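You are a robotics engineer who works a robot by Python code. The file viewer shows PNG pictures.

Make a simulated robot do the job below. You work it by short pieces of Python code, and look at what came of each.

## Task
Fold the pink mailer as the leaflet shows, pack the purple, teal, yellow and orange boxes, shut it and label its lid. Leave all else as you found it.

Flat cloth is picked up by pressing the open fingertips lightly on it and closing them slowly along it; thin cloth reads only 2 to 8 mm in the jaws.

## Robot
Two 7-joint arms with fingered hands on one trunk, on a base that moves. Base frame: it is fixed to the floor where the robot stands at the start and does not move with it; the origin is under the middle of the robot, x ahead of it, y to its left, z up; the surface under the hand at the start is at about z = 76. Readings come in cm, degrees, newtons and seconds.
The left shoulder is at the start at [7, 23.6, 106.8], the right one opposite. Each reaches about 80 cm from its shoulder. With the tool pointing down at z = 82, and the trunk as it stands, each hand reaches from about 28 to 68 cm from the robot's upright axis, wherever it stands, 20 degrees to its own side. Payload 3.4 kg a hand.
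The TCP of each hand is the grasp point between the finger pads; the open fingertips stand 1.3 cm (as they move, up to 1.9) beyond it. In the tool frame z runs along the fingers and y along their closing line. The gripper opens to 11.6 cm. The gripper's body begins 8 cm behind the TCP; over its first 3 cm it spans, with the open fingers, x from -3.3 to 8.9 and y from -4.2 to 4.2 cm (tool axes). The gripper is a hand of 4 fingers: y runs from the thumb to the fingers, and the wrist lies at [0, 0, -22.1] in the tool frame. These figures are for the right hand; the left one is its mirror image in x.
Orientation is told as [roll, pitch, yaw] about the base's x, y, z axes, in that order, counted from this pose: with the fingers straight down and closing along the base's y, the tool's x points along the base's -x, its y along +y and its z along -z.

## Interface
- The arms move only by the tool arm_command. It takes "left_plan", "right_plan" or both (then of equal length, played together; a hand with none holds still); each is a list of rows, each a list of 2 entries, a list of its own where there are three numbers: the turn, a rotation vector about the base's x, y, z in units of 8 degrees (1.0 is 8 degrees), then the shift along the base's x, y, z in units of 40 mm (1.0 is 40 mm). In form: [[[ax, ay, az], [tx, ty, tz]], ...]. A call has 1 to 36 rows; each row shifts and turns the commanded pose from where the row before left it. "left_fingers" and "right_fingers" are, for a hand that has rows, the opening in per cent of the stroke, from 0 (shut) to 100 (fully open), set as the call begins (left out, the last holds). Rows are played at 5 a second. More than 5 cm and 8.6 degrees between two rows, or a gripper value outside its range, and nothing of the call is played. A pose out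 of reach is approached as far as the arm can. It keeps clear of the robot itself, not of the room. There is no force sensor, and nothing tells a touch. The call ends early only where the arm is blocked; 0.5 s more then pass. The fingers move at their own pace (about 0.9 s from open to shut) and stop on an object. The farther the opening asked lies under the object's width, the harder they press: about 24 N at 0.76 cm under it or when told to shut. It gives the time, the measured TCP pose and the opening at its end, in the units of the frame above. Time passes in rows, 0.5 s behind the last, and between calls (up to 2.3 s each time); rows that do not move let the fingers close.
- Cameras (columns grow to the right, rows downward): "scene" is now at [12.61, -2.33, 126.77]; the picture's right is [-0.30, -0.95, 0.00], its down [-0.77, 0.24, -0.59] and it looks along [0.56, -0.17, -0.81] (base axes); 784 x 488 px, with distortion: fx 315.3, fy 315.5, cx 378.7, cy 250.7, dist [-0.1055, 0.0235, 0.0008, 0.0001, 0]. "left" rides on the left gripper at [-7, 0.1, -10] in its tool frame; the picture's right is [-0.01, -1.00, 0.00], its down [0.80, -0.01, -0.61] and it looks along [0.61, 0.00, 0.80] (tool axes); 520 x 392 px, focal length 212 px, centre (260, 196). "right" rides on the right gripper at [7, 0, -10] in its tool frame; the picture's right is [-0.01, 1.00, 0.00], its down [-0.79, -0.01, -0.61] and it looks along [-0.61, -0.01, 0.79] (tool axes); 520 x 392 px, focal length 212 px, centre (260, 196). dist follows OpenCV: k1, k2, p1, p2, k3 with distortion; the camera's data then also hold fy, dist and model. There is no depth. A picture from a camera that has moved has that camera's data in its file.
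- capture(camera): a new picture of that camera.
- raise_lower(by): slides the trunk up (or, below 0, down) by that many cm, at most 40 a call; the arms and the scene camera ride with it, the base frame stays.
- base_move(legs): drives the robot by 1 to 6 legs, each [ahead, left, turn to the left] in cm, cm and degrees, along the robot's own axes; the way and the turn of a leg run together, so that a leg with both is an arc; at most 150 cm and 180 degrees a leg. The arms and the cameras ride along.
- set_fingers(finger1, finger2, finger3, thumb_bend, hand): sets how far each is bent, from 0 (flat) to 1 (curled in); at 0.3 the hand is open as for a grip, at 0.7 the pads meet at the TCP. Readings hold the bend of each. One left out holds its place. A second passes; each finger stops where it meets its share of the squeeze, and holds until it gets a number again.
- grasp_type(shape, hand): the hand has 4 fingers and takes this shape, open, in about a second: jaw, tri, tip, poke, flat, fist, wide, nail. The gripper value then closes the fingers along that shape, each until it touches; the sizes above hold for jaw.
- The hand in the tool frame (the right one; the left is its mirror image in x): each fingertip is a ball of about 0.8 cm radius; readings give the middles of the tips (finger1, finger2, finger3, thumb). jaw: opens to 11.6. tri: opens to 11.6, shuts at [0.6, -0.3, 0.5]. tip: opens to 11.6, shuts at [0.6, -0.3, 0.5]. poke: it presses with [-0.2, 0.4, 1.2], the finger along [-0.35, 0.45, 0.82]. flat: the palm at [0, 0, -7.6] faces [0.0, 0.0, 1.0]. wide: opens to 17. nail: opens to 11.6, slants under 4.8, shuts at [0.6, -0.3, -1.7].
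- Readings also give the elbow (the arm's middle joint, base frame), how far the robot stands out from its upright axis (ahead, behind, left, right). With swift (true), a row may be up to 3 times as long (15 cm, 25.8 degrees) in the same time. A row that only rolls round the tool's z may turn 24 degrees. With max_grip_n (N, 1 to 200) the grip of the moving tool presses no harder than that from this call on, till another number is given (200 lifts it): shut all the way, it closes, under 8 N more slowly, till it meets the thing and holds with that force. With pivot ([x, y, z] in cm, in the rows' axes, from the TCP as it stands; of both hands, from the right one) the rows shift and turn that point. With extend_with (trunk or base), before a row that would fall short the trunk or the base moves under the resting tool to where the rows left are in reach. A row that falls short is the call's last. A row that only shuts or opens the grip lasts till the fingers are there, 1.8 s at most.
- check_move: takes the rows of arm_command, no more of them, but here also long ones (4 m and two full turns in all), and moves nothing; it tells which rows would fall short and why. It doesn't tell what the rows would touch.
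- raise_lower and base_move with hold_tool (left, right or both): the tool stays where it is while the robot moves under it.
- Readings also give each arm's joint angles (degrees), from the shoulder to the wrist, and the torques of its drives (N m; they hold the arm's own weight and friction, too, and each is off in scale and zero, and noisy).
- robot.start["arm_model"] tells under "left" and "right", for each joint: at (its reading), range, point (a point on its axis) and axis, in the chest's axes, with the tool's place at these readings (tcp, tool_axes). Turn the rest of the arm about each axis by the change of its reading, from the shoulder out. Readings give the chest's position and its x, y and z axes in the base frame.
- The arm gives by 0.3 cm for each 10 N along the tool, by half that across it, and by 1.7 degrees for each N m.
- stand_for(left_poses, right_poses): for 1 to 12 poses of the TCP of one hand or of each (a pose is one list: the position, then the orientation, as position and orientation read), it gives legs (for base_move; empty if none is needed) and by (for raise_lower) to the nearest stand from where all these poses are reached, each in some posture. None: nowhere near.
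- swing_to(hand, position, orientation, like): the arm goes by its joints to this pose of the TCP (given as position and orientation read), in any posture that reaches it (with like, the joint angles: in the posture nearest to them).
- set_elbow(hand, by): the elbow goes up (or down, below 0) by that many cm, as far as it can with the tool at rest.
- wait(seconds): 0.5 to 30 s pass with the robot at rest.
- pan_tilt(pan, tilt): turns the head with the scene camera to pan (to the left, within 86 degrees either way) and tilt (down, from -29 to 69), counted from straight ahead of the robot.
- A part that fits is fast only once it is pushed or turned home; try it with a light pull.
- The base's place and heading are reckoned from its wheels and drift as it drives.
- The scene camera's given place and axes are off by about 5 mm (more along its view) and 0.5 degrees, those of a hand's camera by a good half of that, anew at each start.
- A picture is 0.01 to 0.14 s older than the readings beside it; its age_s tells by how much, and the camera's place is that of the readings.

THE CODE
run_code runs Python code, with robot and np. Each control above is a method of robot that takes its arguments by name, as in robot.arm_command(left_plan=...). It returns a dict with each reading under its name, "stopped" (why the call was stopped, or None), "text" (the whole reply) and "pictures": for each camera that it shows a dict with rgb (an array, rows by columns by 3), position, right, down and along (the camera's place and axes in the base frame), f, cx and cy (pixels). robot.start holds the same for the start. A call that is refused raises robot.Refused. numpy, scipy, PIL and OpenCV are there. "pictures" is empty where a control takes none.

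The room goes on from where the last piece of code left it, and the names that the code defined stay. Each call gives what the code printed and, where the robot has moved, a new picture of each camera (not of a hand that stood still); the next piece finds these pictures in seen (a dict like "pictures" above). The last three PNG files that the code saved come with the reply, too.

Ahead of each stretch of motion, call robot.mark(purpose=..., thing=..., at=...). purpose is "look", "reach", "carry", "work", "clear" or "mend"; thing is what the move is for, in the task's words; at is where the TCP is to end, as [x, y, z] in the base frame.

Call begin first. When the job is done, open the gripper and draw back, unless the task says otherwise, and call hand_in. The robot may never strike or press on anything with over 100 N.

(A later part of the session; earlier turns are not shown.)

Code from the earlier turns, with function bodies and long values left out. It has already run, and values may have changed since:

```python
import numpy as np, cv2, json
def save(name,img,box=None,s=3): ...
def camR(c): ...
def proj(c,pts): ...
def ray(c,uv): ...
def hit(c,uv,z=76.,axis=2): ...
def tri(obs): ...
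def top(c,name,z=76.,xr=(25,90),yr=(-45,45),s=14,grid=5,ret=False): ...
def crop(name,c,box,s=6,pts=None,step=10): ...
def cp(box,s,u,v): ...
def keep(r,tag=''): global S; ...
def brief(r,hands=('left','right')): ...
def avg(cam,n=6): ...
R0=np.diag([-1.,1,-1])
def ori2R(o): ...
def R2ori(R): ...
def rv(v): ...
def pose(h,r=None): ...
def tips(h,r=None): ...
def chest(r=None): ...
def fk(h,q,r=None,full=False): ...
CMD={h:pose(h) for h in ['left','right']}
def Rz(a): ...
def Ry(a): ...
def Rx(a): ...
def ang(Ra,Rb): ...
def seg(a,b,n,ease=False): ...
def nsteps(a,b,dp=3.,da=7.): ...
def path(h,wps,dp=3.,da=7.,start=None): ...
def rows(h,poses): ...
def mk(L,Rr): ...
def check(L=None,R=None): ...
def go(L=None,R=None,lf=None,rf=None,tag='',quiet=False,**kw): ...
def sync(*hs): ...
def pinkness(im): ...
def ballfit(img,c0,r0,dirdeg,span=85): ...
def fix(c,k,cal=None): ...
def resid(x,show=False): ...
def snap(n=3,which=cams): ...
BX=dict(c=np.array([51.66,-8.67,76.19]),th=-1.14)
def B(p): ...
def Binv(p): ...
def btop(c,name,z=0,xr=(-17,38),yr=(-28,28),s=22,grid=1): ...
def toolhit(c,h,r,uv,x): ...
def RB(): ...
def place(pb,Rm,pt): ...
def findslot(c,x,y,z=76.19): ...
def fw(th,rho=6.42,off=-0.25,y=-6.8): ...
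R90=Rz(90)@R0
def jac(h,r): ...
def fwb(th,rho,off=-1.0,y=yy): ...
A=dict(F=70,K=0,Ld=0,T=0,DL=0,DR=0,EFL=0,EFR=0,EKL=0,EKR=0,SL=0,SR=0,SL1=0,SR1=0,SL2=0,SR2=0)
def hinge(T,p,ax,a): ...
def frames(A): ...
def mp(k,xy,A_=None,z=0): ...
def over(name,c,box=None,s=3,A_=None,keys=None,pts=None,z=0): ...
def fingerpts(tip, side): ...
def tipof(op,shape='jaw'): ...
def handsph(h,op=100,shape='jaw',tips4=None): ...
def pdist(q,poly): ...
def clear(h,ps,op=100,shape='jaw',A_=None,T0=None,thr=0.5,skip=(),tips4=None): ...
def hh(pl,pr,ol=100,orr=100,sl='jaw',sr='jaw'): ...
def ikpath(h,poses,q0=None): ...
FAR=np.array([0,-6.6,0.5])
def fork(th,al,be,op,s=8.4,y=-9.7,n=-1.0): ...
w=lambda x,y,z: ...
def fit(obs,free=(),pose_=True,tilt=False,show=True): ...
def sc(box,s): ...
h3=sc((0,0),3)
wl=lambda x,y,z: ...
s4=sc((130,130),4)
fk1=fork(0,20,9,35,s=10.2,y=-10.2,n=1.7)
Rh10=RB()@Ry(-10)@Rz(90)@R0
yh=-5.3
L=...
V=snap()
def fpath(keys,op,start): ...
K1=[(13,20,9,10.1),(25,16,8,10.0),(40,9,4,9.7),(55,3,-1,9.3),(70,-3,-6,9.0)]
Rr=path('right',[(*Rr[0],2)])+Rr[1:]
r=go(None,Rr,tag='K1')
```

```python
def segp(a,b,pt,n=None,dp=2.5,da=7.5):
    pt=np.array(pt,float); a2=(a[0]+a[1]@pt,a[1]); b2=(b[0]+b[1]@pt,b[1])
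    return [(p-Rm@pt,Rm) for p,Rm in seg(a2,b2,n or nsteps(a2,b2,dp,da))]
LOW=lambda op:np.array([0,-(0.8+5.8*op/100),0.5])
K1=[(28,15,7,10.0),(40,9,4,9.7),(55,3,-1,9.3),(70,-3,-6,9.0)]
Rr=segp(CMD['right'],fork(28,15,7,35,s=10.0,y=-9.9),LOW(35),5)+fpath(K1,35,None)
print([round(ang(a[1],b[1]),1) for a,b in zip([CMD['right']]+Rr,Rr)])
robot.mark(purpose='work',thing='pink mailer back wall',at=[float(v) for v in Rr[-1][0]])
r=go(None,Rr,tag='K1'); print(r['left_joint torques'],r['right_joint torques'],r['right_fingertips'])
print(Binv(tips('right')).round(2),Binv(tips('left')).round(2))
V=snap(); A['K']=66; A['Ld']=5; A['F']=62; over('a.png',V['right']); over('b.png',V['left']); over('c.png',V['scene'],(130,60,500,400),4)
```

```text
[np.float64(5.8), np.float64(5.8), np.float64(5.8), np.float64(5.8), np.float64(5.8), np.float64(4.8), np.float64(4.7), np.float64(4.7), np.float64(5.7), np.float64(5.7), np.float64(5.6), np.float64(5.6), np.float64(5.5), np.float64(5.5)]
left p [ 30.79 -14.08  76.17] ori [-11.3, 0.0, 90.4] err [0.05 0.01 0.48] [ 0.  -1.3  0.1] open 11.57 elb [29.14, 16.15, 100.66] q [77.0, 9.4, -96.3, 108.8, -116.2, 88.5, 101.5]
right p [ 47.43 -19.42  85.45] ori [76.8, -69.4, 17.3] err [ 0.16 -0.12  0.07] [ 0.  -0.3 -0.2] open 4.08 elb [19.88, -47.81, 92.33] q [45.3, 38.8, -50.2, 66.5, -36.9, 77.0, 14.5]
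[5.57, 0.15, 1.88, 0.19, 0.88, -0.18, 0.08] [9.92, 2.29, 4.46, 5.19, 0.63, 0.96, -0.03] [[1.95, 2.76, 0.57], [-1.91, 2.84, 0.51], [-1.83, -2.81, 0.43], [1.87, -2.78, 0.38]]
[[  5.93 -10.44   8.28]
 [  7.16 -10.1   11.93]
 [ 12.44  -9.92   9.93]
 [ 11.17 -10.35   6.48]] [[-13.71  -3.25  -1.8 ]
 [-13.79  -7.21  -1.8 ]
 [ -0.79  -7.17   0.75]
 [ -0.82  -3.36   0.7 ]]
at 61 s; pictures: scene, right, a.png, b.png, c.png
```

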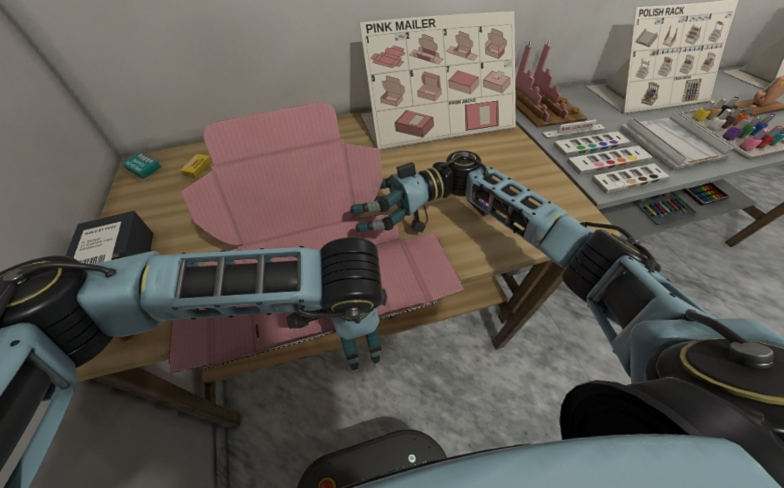

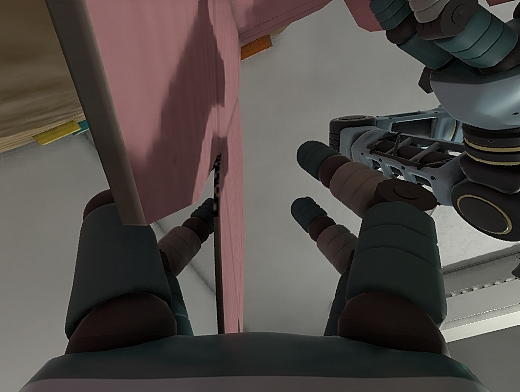

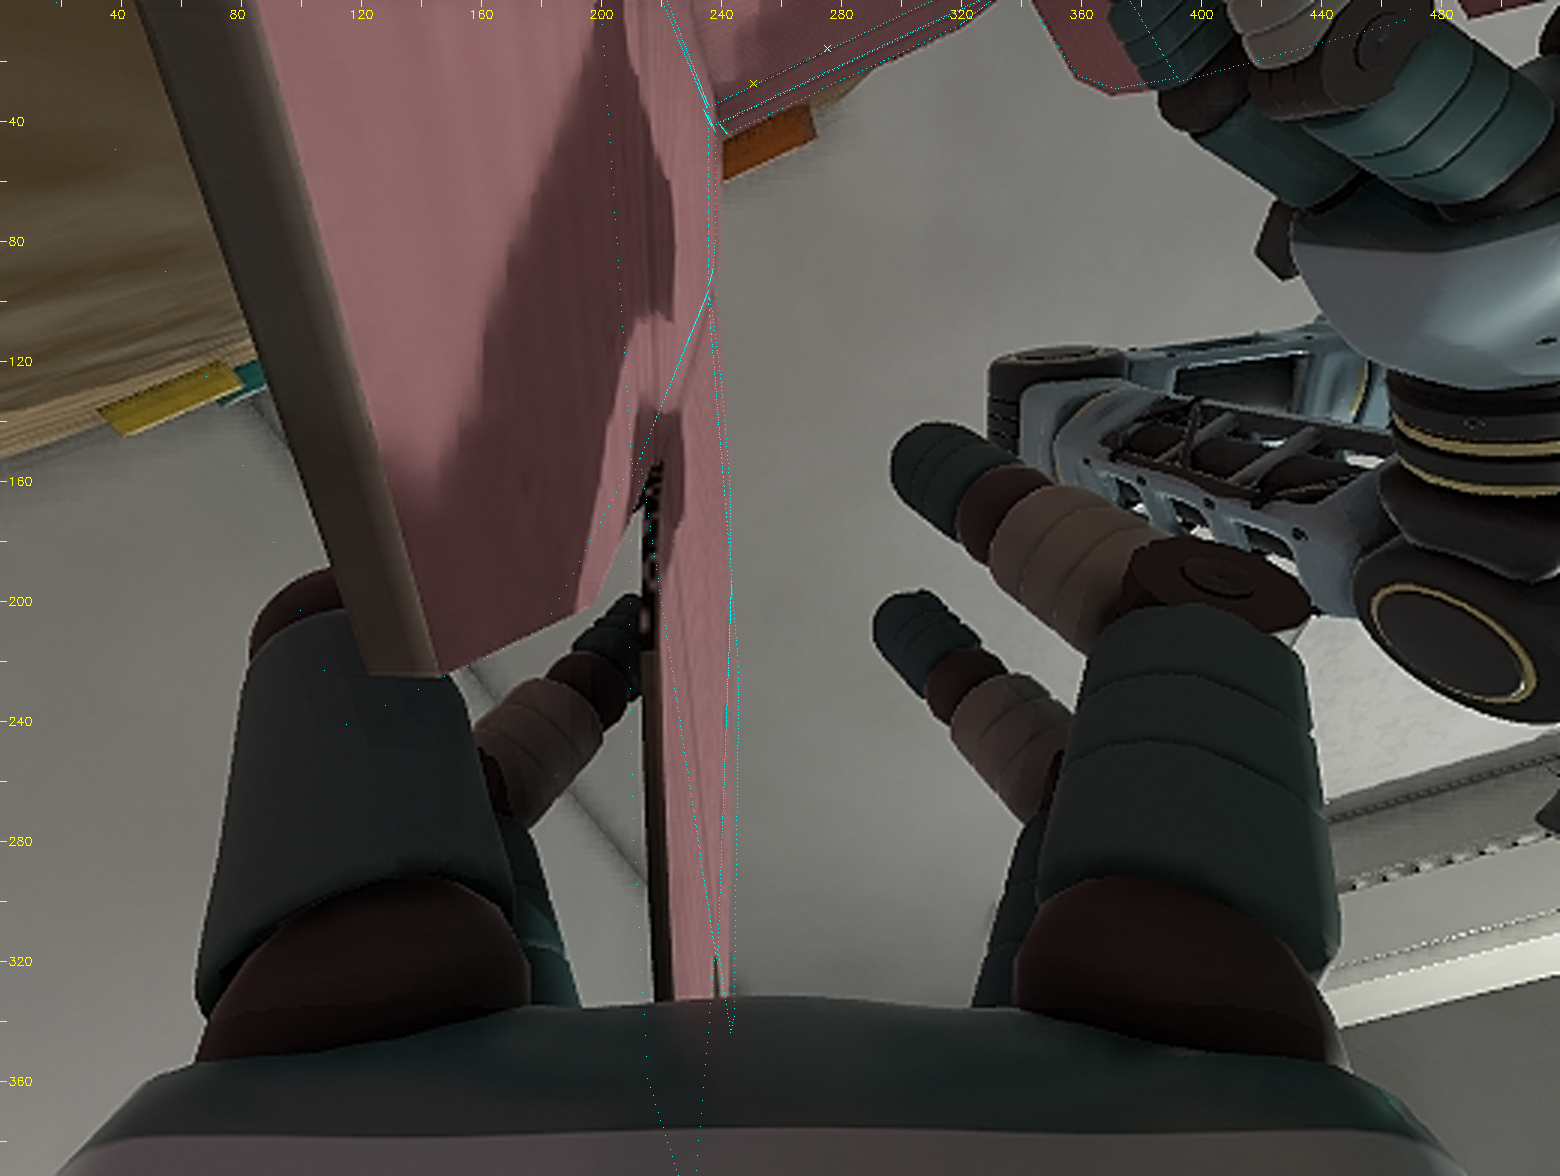

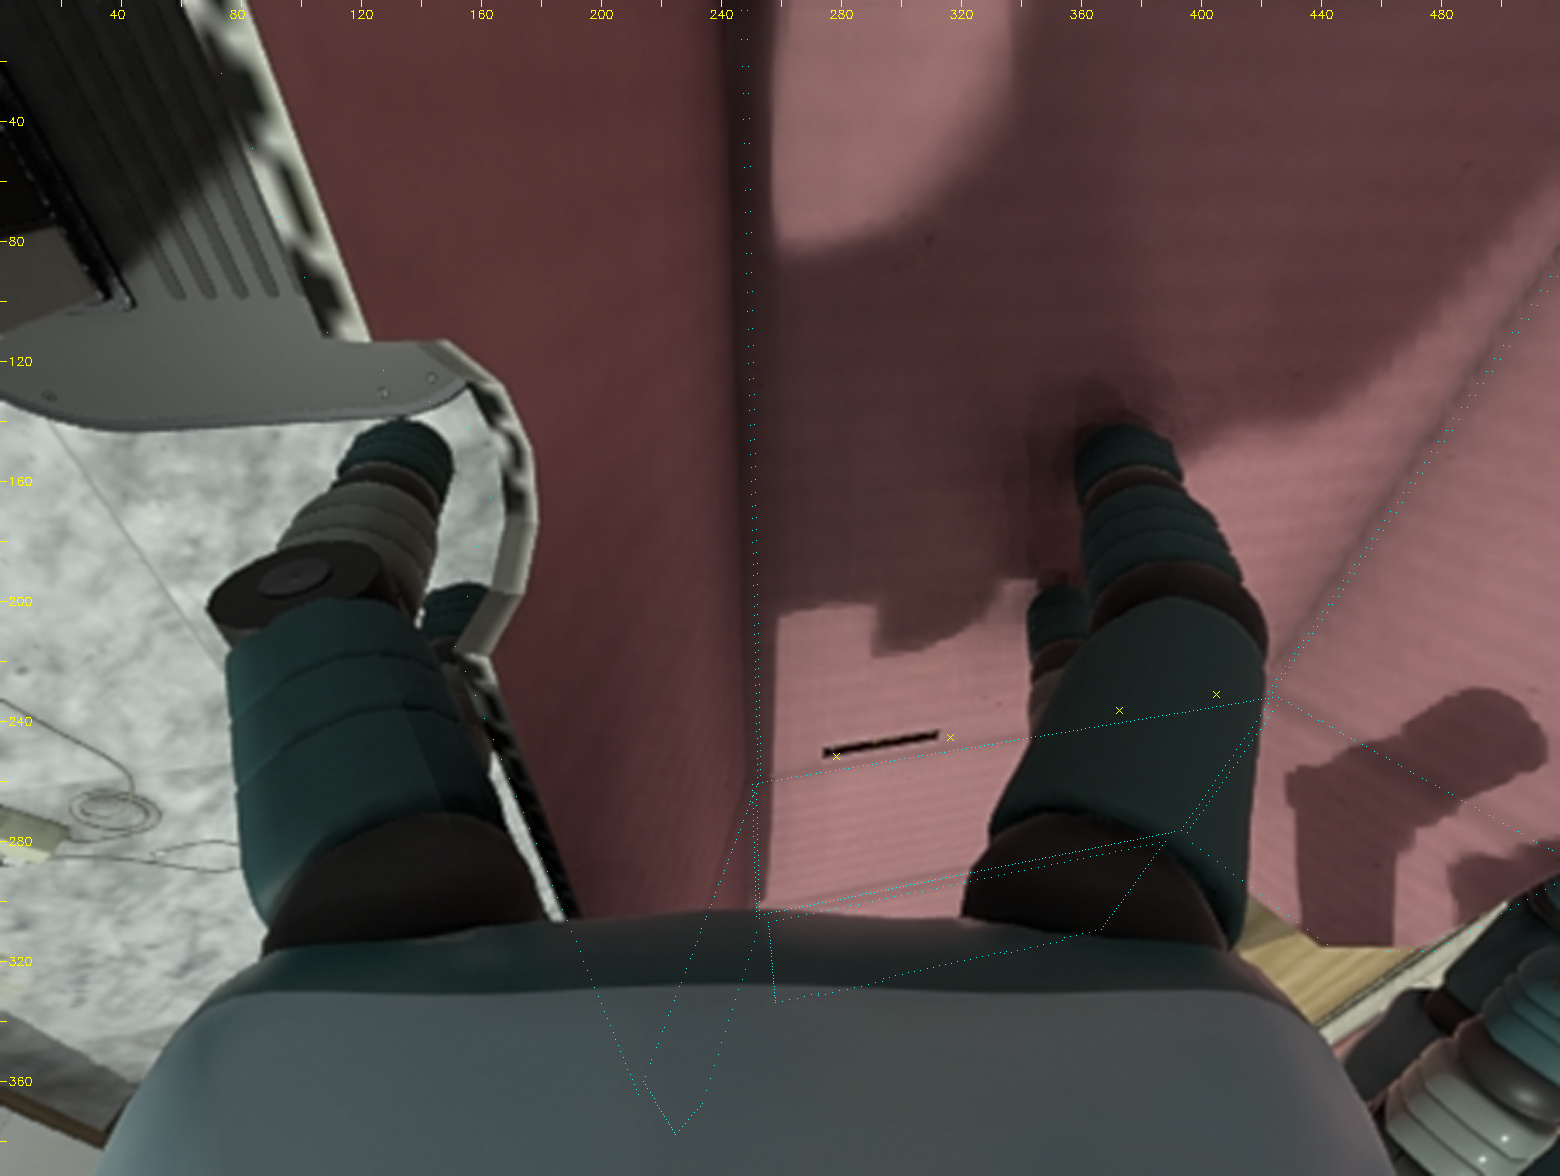

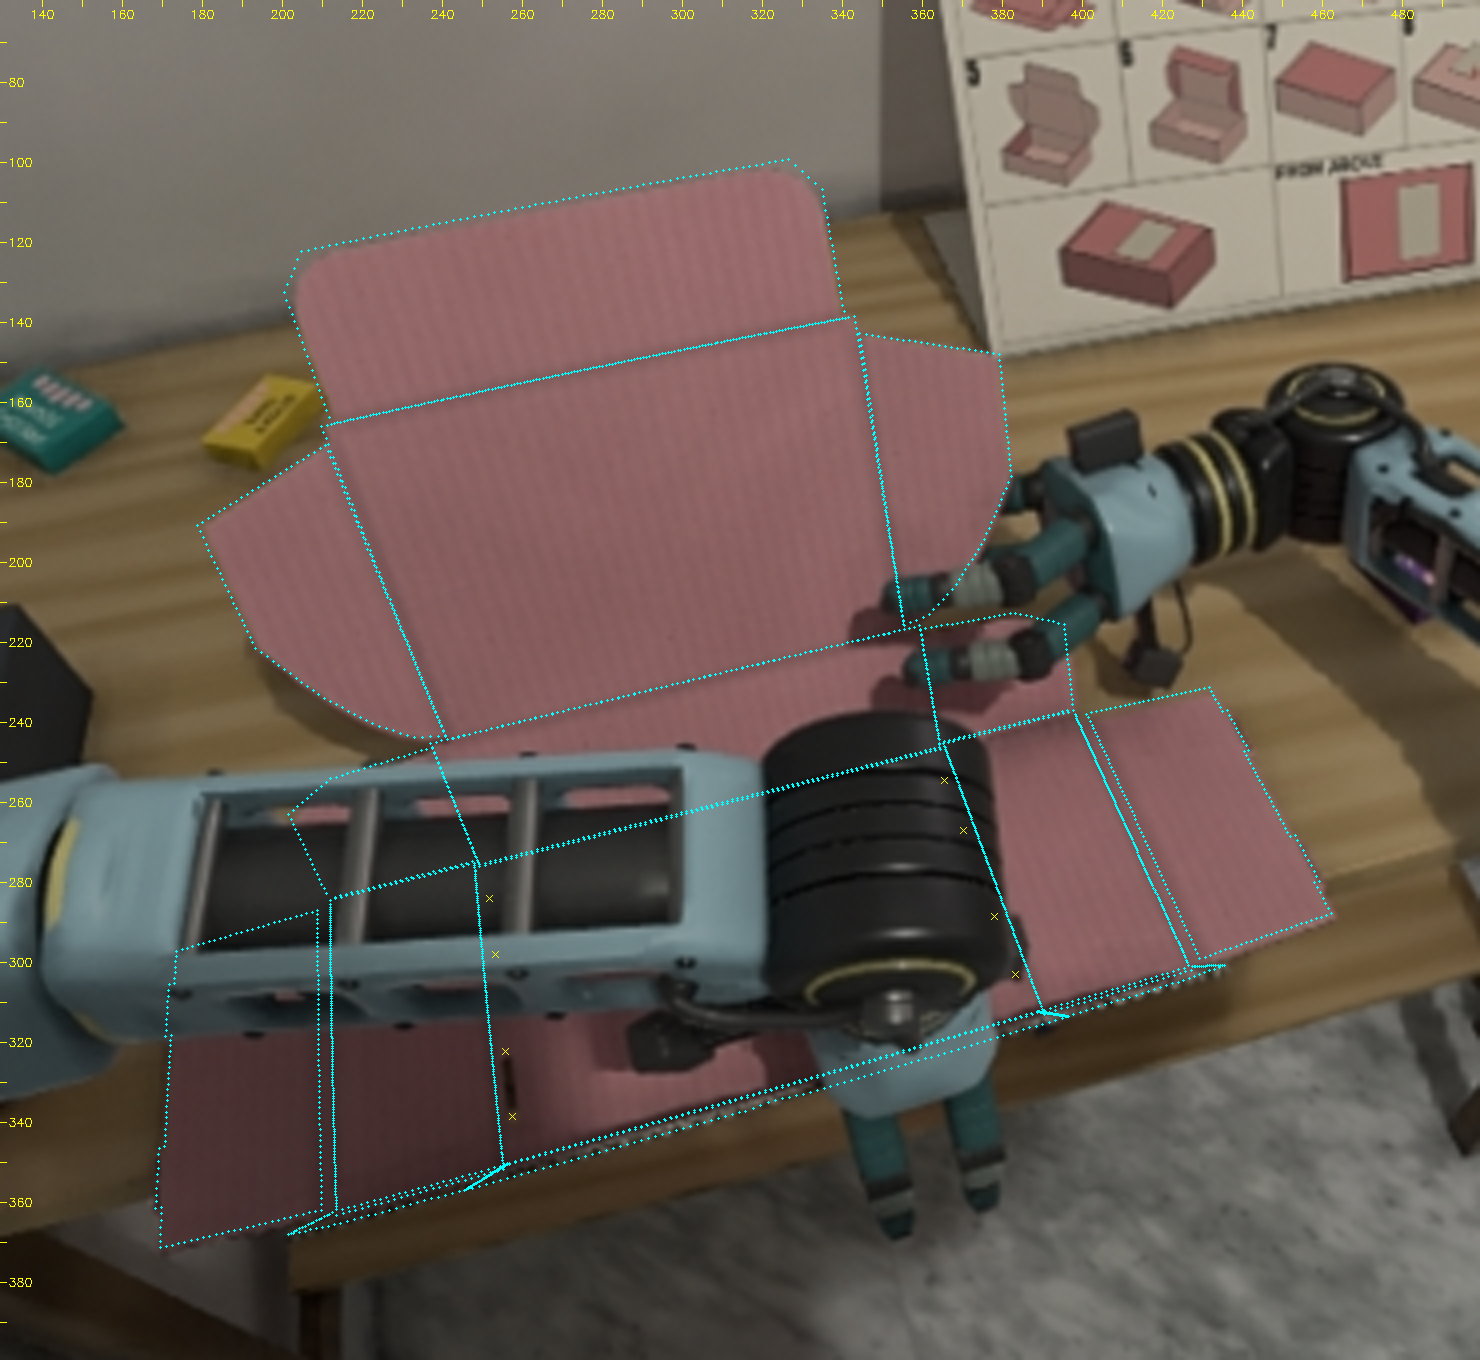

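```python
def fpath(keys,op,y=-9.7):
    out=[]
    for k0,k1 in zip(keys[:-1],keys[1:]):
        n=int(np.ceil(ang(fork(k0[0],k0[1],k0[2],op)[1],fork(k1[0],k1[1],k1[2],op)[1])/7.0))
        for i in range(1,n+1):
            th,al,be,s_=np.array(k0)+(np.array(k1)-k0)*i/n; out.append(fork(th,al,be,op,s=s_,y=y))
    return out
K2=[(70,-3,-6,9.0),(90,-9,-11,8.7),(110,-14,-13,8.5),(124,-16,-12,8.4),(138,-18,-11,8.4)]
Rr=fpath(K2,15)
L=path('left',[(CMD['left'][0]+[0,0,-0.2],None,2)])
print(clear('right',Rr[-1],15,A_=dict(A,K=136,Ld=-8)),hh(L[-1],Rr[-1],100,15))
robot.mark(purpose='work',thing='pink mailer back wall',at=[float(v) for v in Rr[-1][0]])
r=go(L,Rr,rf=15,tag='K2'); print(r['left_joint torques'],r['right_joint torques'],r['right_fingertips'])
print(Binv(tips('right')).round(2),Binv(tips('left')).round(2))
V=snap(); A['K']=130; A['Ld']=-5; over('a.png',V['right']); over('b.png',V['left']); over('c.png',V['scene'],(130,100,500,400),4)
```

```text
K/thmid_0.5 K/thtip_-0.1 Ld/f3mid_-0.2 Ld/f3tip_-0.7 Ld/thmid_0.5 Ld/thtip_-0.0 DR/f3mid_0.4 DR/thmid_0.5 DR/thtip_0.3 f3prox-f2tip 1.9
left p [ 30.83 -14.14  75.97] ori [-11.8, 0.2, 90.6] err [ 0.09 -0.05  0.48] [-0.2 -1.8  0.3] open 11.55 elb [29.14, 16.15, 100.66] q [76.9, 9.5, -96.5, 108.9, -116.8, 88.3, 101.8]
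right p [ 39.49 -19.77  81.89] ori [-62.9, -41.3, 165.7] err [ 0.31 -0.3   0.23] [ 0.5  0.1 -0.4] open 1.78 elb [13.66, -53.06, 92.58] q [31.3, 53.2, -44.4, 95.7, -52.0, 64.8, -39.4]
[5.65, -0.24, 2.31, -0.75, 0.79, -0.48, -0.07] [3.25, 2.02, 0.93, 7.63, -0.08, 2.06, -0.3] [[1.87, 1.53, 0.5], [-1.88, 1.59, 0.49], [-1.97, -2.56, 0.63], [1.92, -1.73, 0.48]]
[[  1.56 -11.31   3.22]
 [ -1.2  -10.63   5.66]
 [  1.56  -9.26   8.45]
 [  3.83 -10.38   5.38]] [[-13.67  -3.34  -2.06]
 [-13.73  -7.3   -2.05]
 [ -0.75  -7.2    0.61]
 [ -0.8   -3.4    0.55]]
at 63 s; pictures: scene, right, a.png, b.png, c.png
```

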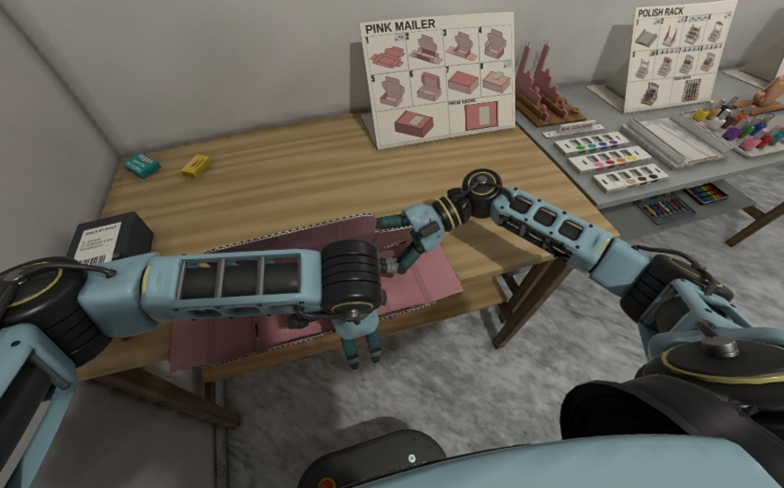

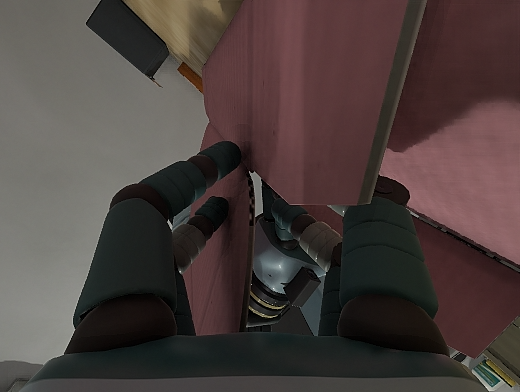

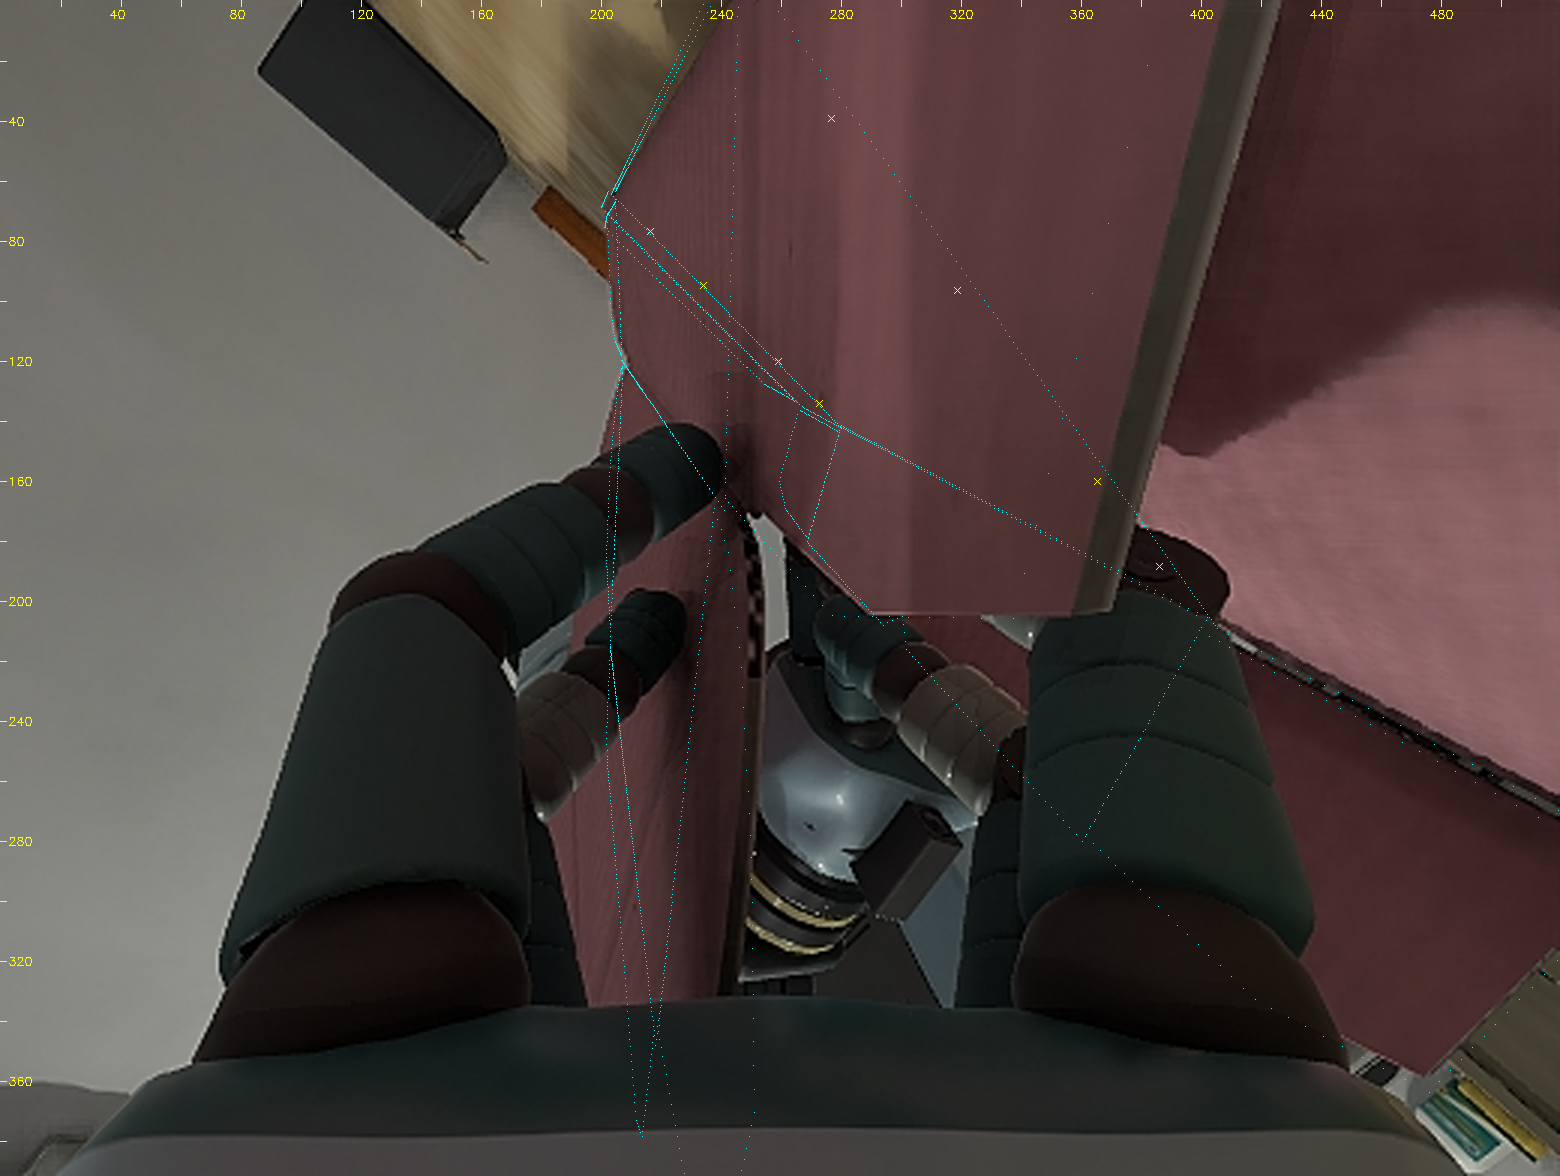

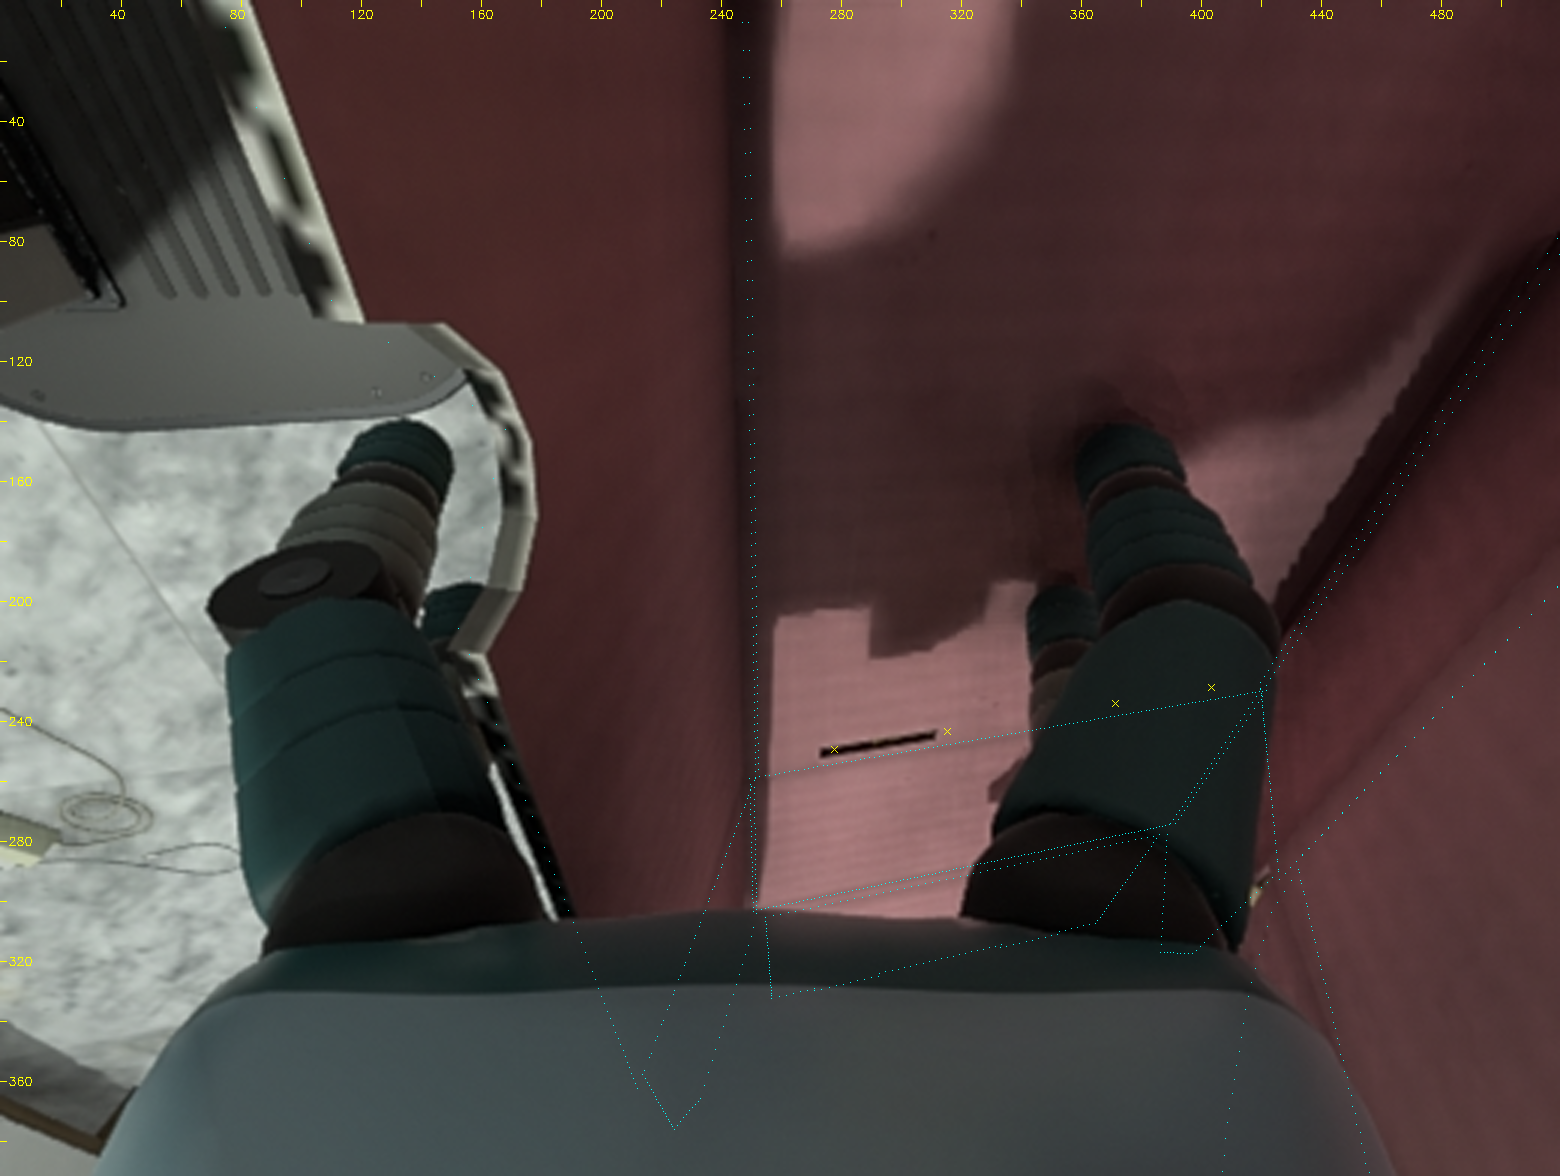

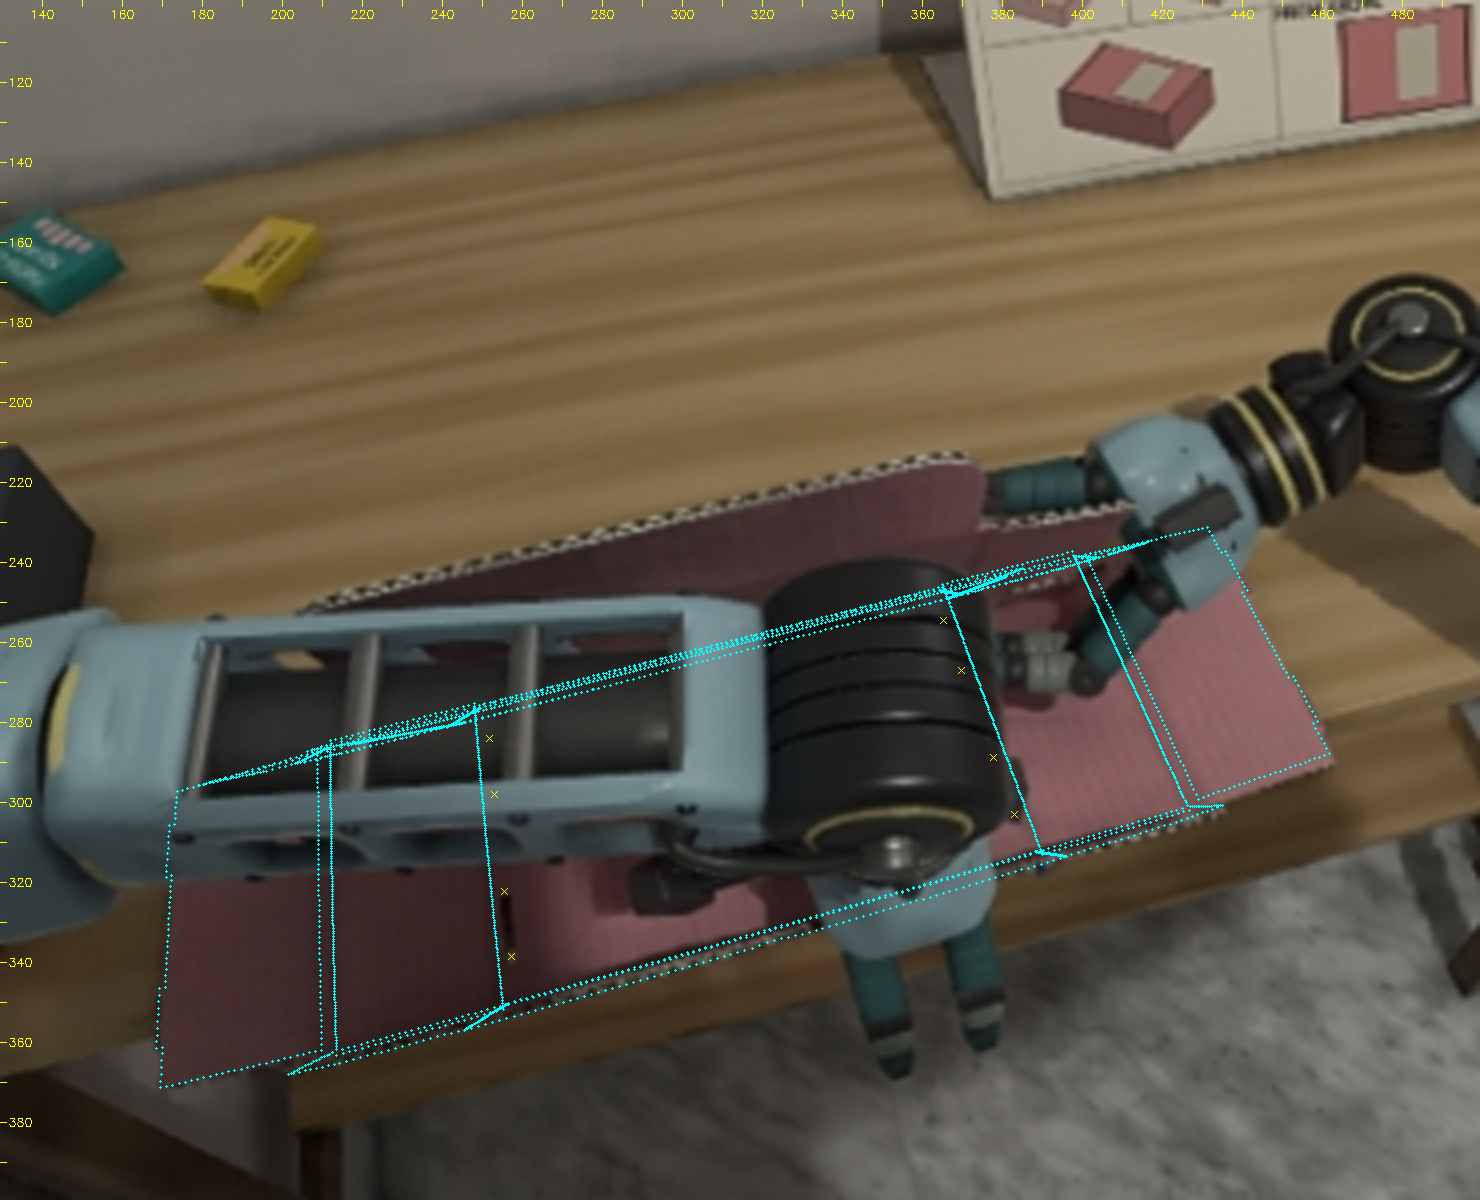

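```python
r=keep(robot.wait(seconds=4),'crease')
K3=[(138,-18,-11,8.4),(124,-16,-12,8.4),(110,-14,-13,8.5),(90,-9,-11,8.7),(72,-3,-6,9.0),(58,0,-4,9.2)]
Rr=fpath(K3,15)
Rr+=segp(Rr[-1],fork(50,2,-2,15,s=9.4,y=-21.5,n=-1.6),LOW(15),5)
BX['c']=B([-0.1,0,0])
H4=(B([0,4.6,1.3-0.45]),RB()@R90)
n0=len(Rr)-5
L=[CMD['left']]*(n0-1)+path('left',[(CMD['left'][0]+[-0.3,0,3.0],None,1),(B([-6.8,-3.5,7.5]),RB()@Ry(-5)@R90,2),(B([-3,1,9.3]),RB()@R90,2),(B([-0.3,4,7]),RB()@R90,2),(B([0,4.6,2.5]),RB()@R90,2),(*H4,3)])
for p_ in L[n0-1:]: print(p_[0].round(1),clear('left',p_,100,A_=dict(A,K=65,Ld=0,F=72),skip=['base']))
for p_ in Rr[n0-1:]: print(p_[0].round(1),clear('right',p_,15,A_=dict(A,K=63,Ld=-2),thr=0.3))
robot.mark(purpose='work',thing='pink mailer back wall',at=[float(v) for v in Rr[-1][0]])
r=go(L,Rr,tag='K3'); print(r['left_joint torques'])
V=snap(); A.update(K=62,Ld=-2,F=70); over('a.png',V['right']); over('b.png',V['left']); over('c.png',V['scene'],(130,60,500,400),4)
```

```text
[ 30.4 -14.1  78.5] 
[ 30.9 -13.2  81.1] 
[ 31.3 -12.3  83.7] 
[ 33.2 -10.1  84.6] 
[35.  -7.8 85.5] 
[36.4 -6.3 84.4] 
[37.7 -4.8 83.2] 
[37.9 -4.5 81. ] 
[38.  -4.2 78.7] 
[38.  -4.2 78.2] 
[38.  -4.2 77.6] F/f1tip^0.4 F/f2tip^0.4 K/f3tip^0.5 K/thtip^0.5 table/f3tip 0.3
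[38.  -4.2 77.1] F/f1tip^0.2 F/f2tip^0.2 K/f3tip^0.2 K/thtip^0.2 table/f3tip -0.3
[ 50.2 -18.9  84.4] 
[ 50.5 -21.3  84.2] DR/f2tip^0.1
[ 50.9 -23.6  84.1] DR/f2mid^0.1 DR/f2tip^-0.3
[ 51.2 -26.   83.9] DR/f2tip^-0.0
[ 51.6 -28.3  83.7] 
[ 51.9 -30.7  83.5] 
left p [38.05 -4.13 77.4 ] ori [0.0, -0.1, 90.2] err [0.02 0.07 0.31] [ 0.1  0.  -0.1] open 11.56 elb [27.12, 24.68, 101.02] q [75.9, 27.1, -87.5, 102.3, -103.2, 88.9, 75.3]
right p [ 52.06 -30.73  83.36] ori [85.4, -50.0, 3.5] err [ 0.16 -0.06 -0.15] [-0.1 -0.  -0.1] open 1.57 elb [24.65, -43.95, 95.49] q [58.7, 29.4, -53.7, 21.0, -34.6, 100.9, 20.4]
[6.75, -0.8, 3.61, 0.79, 0.36, -0.06, 0.07]
at 73 s; pictures: scene, right, left, a.png, b.png, c.png
```

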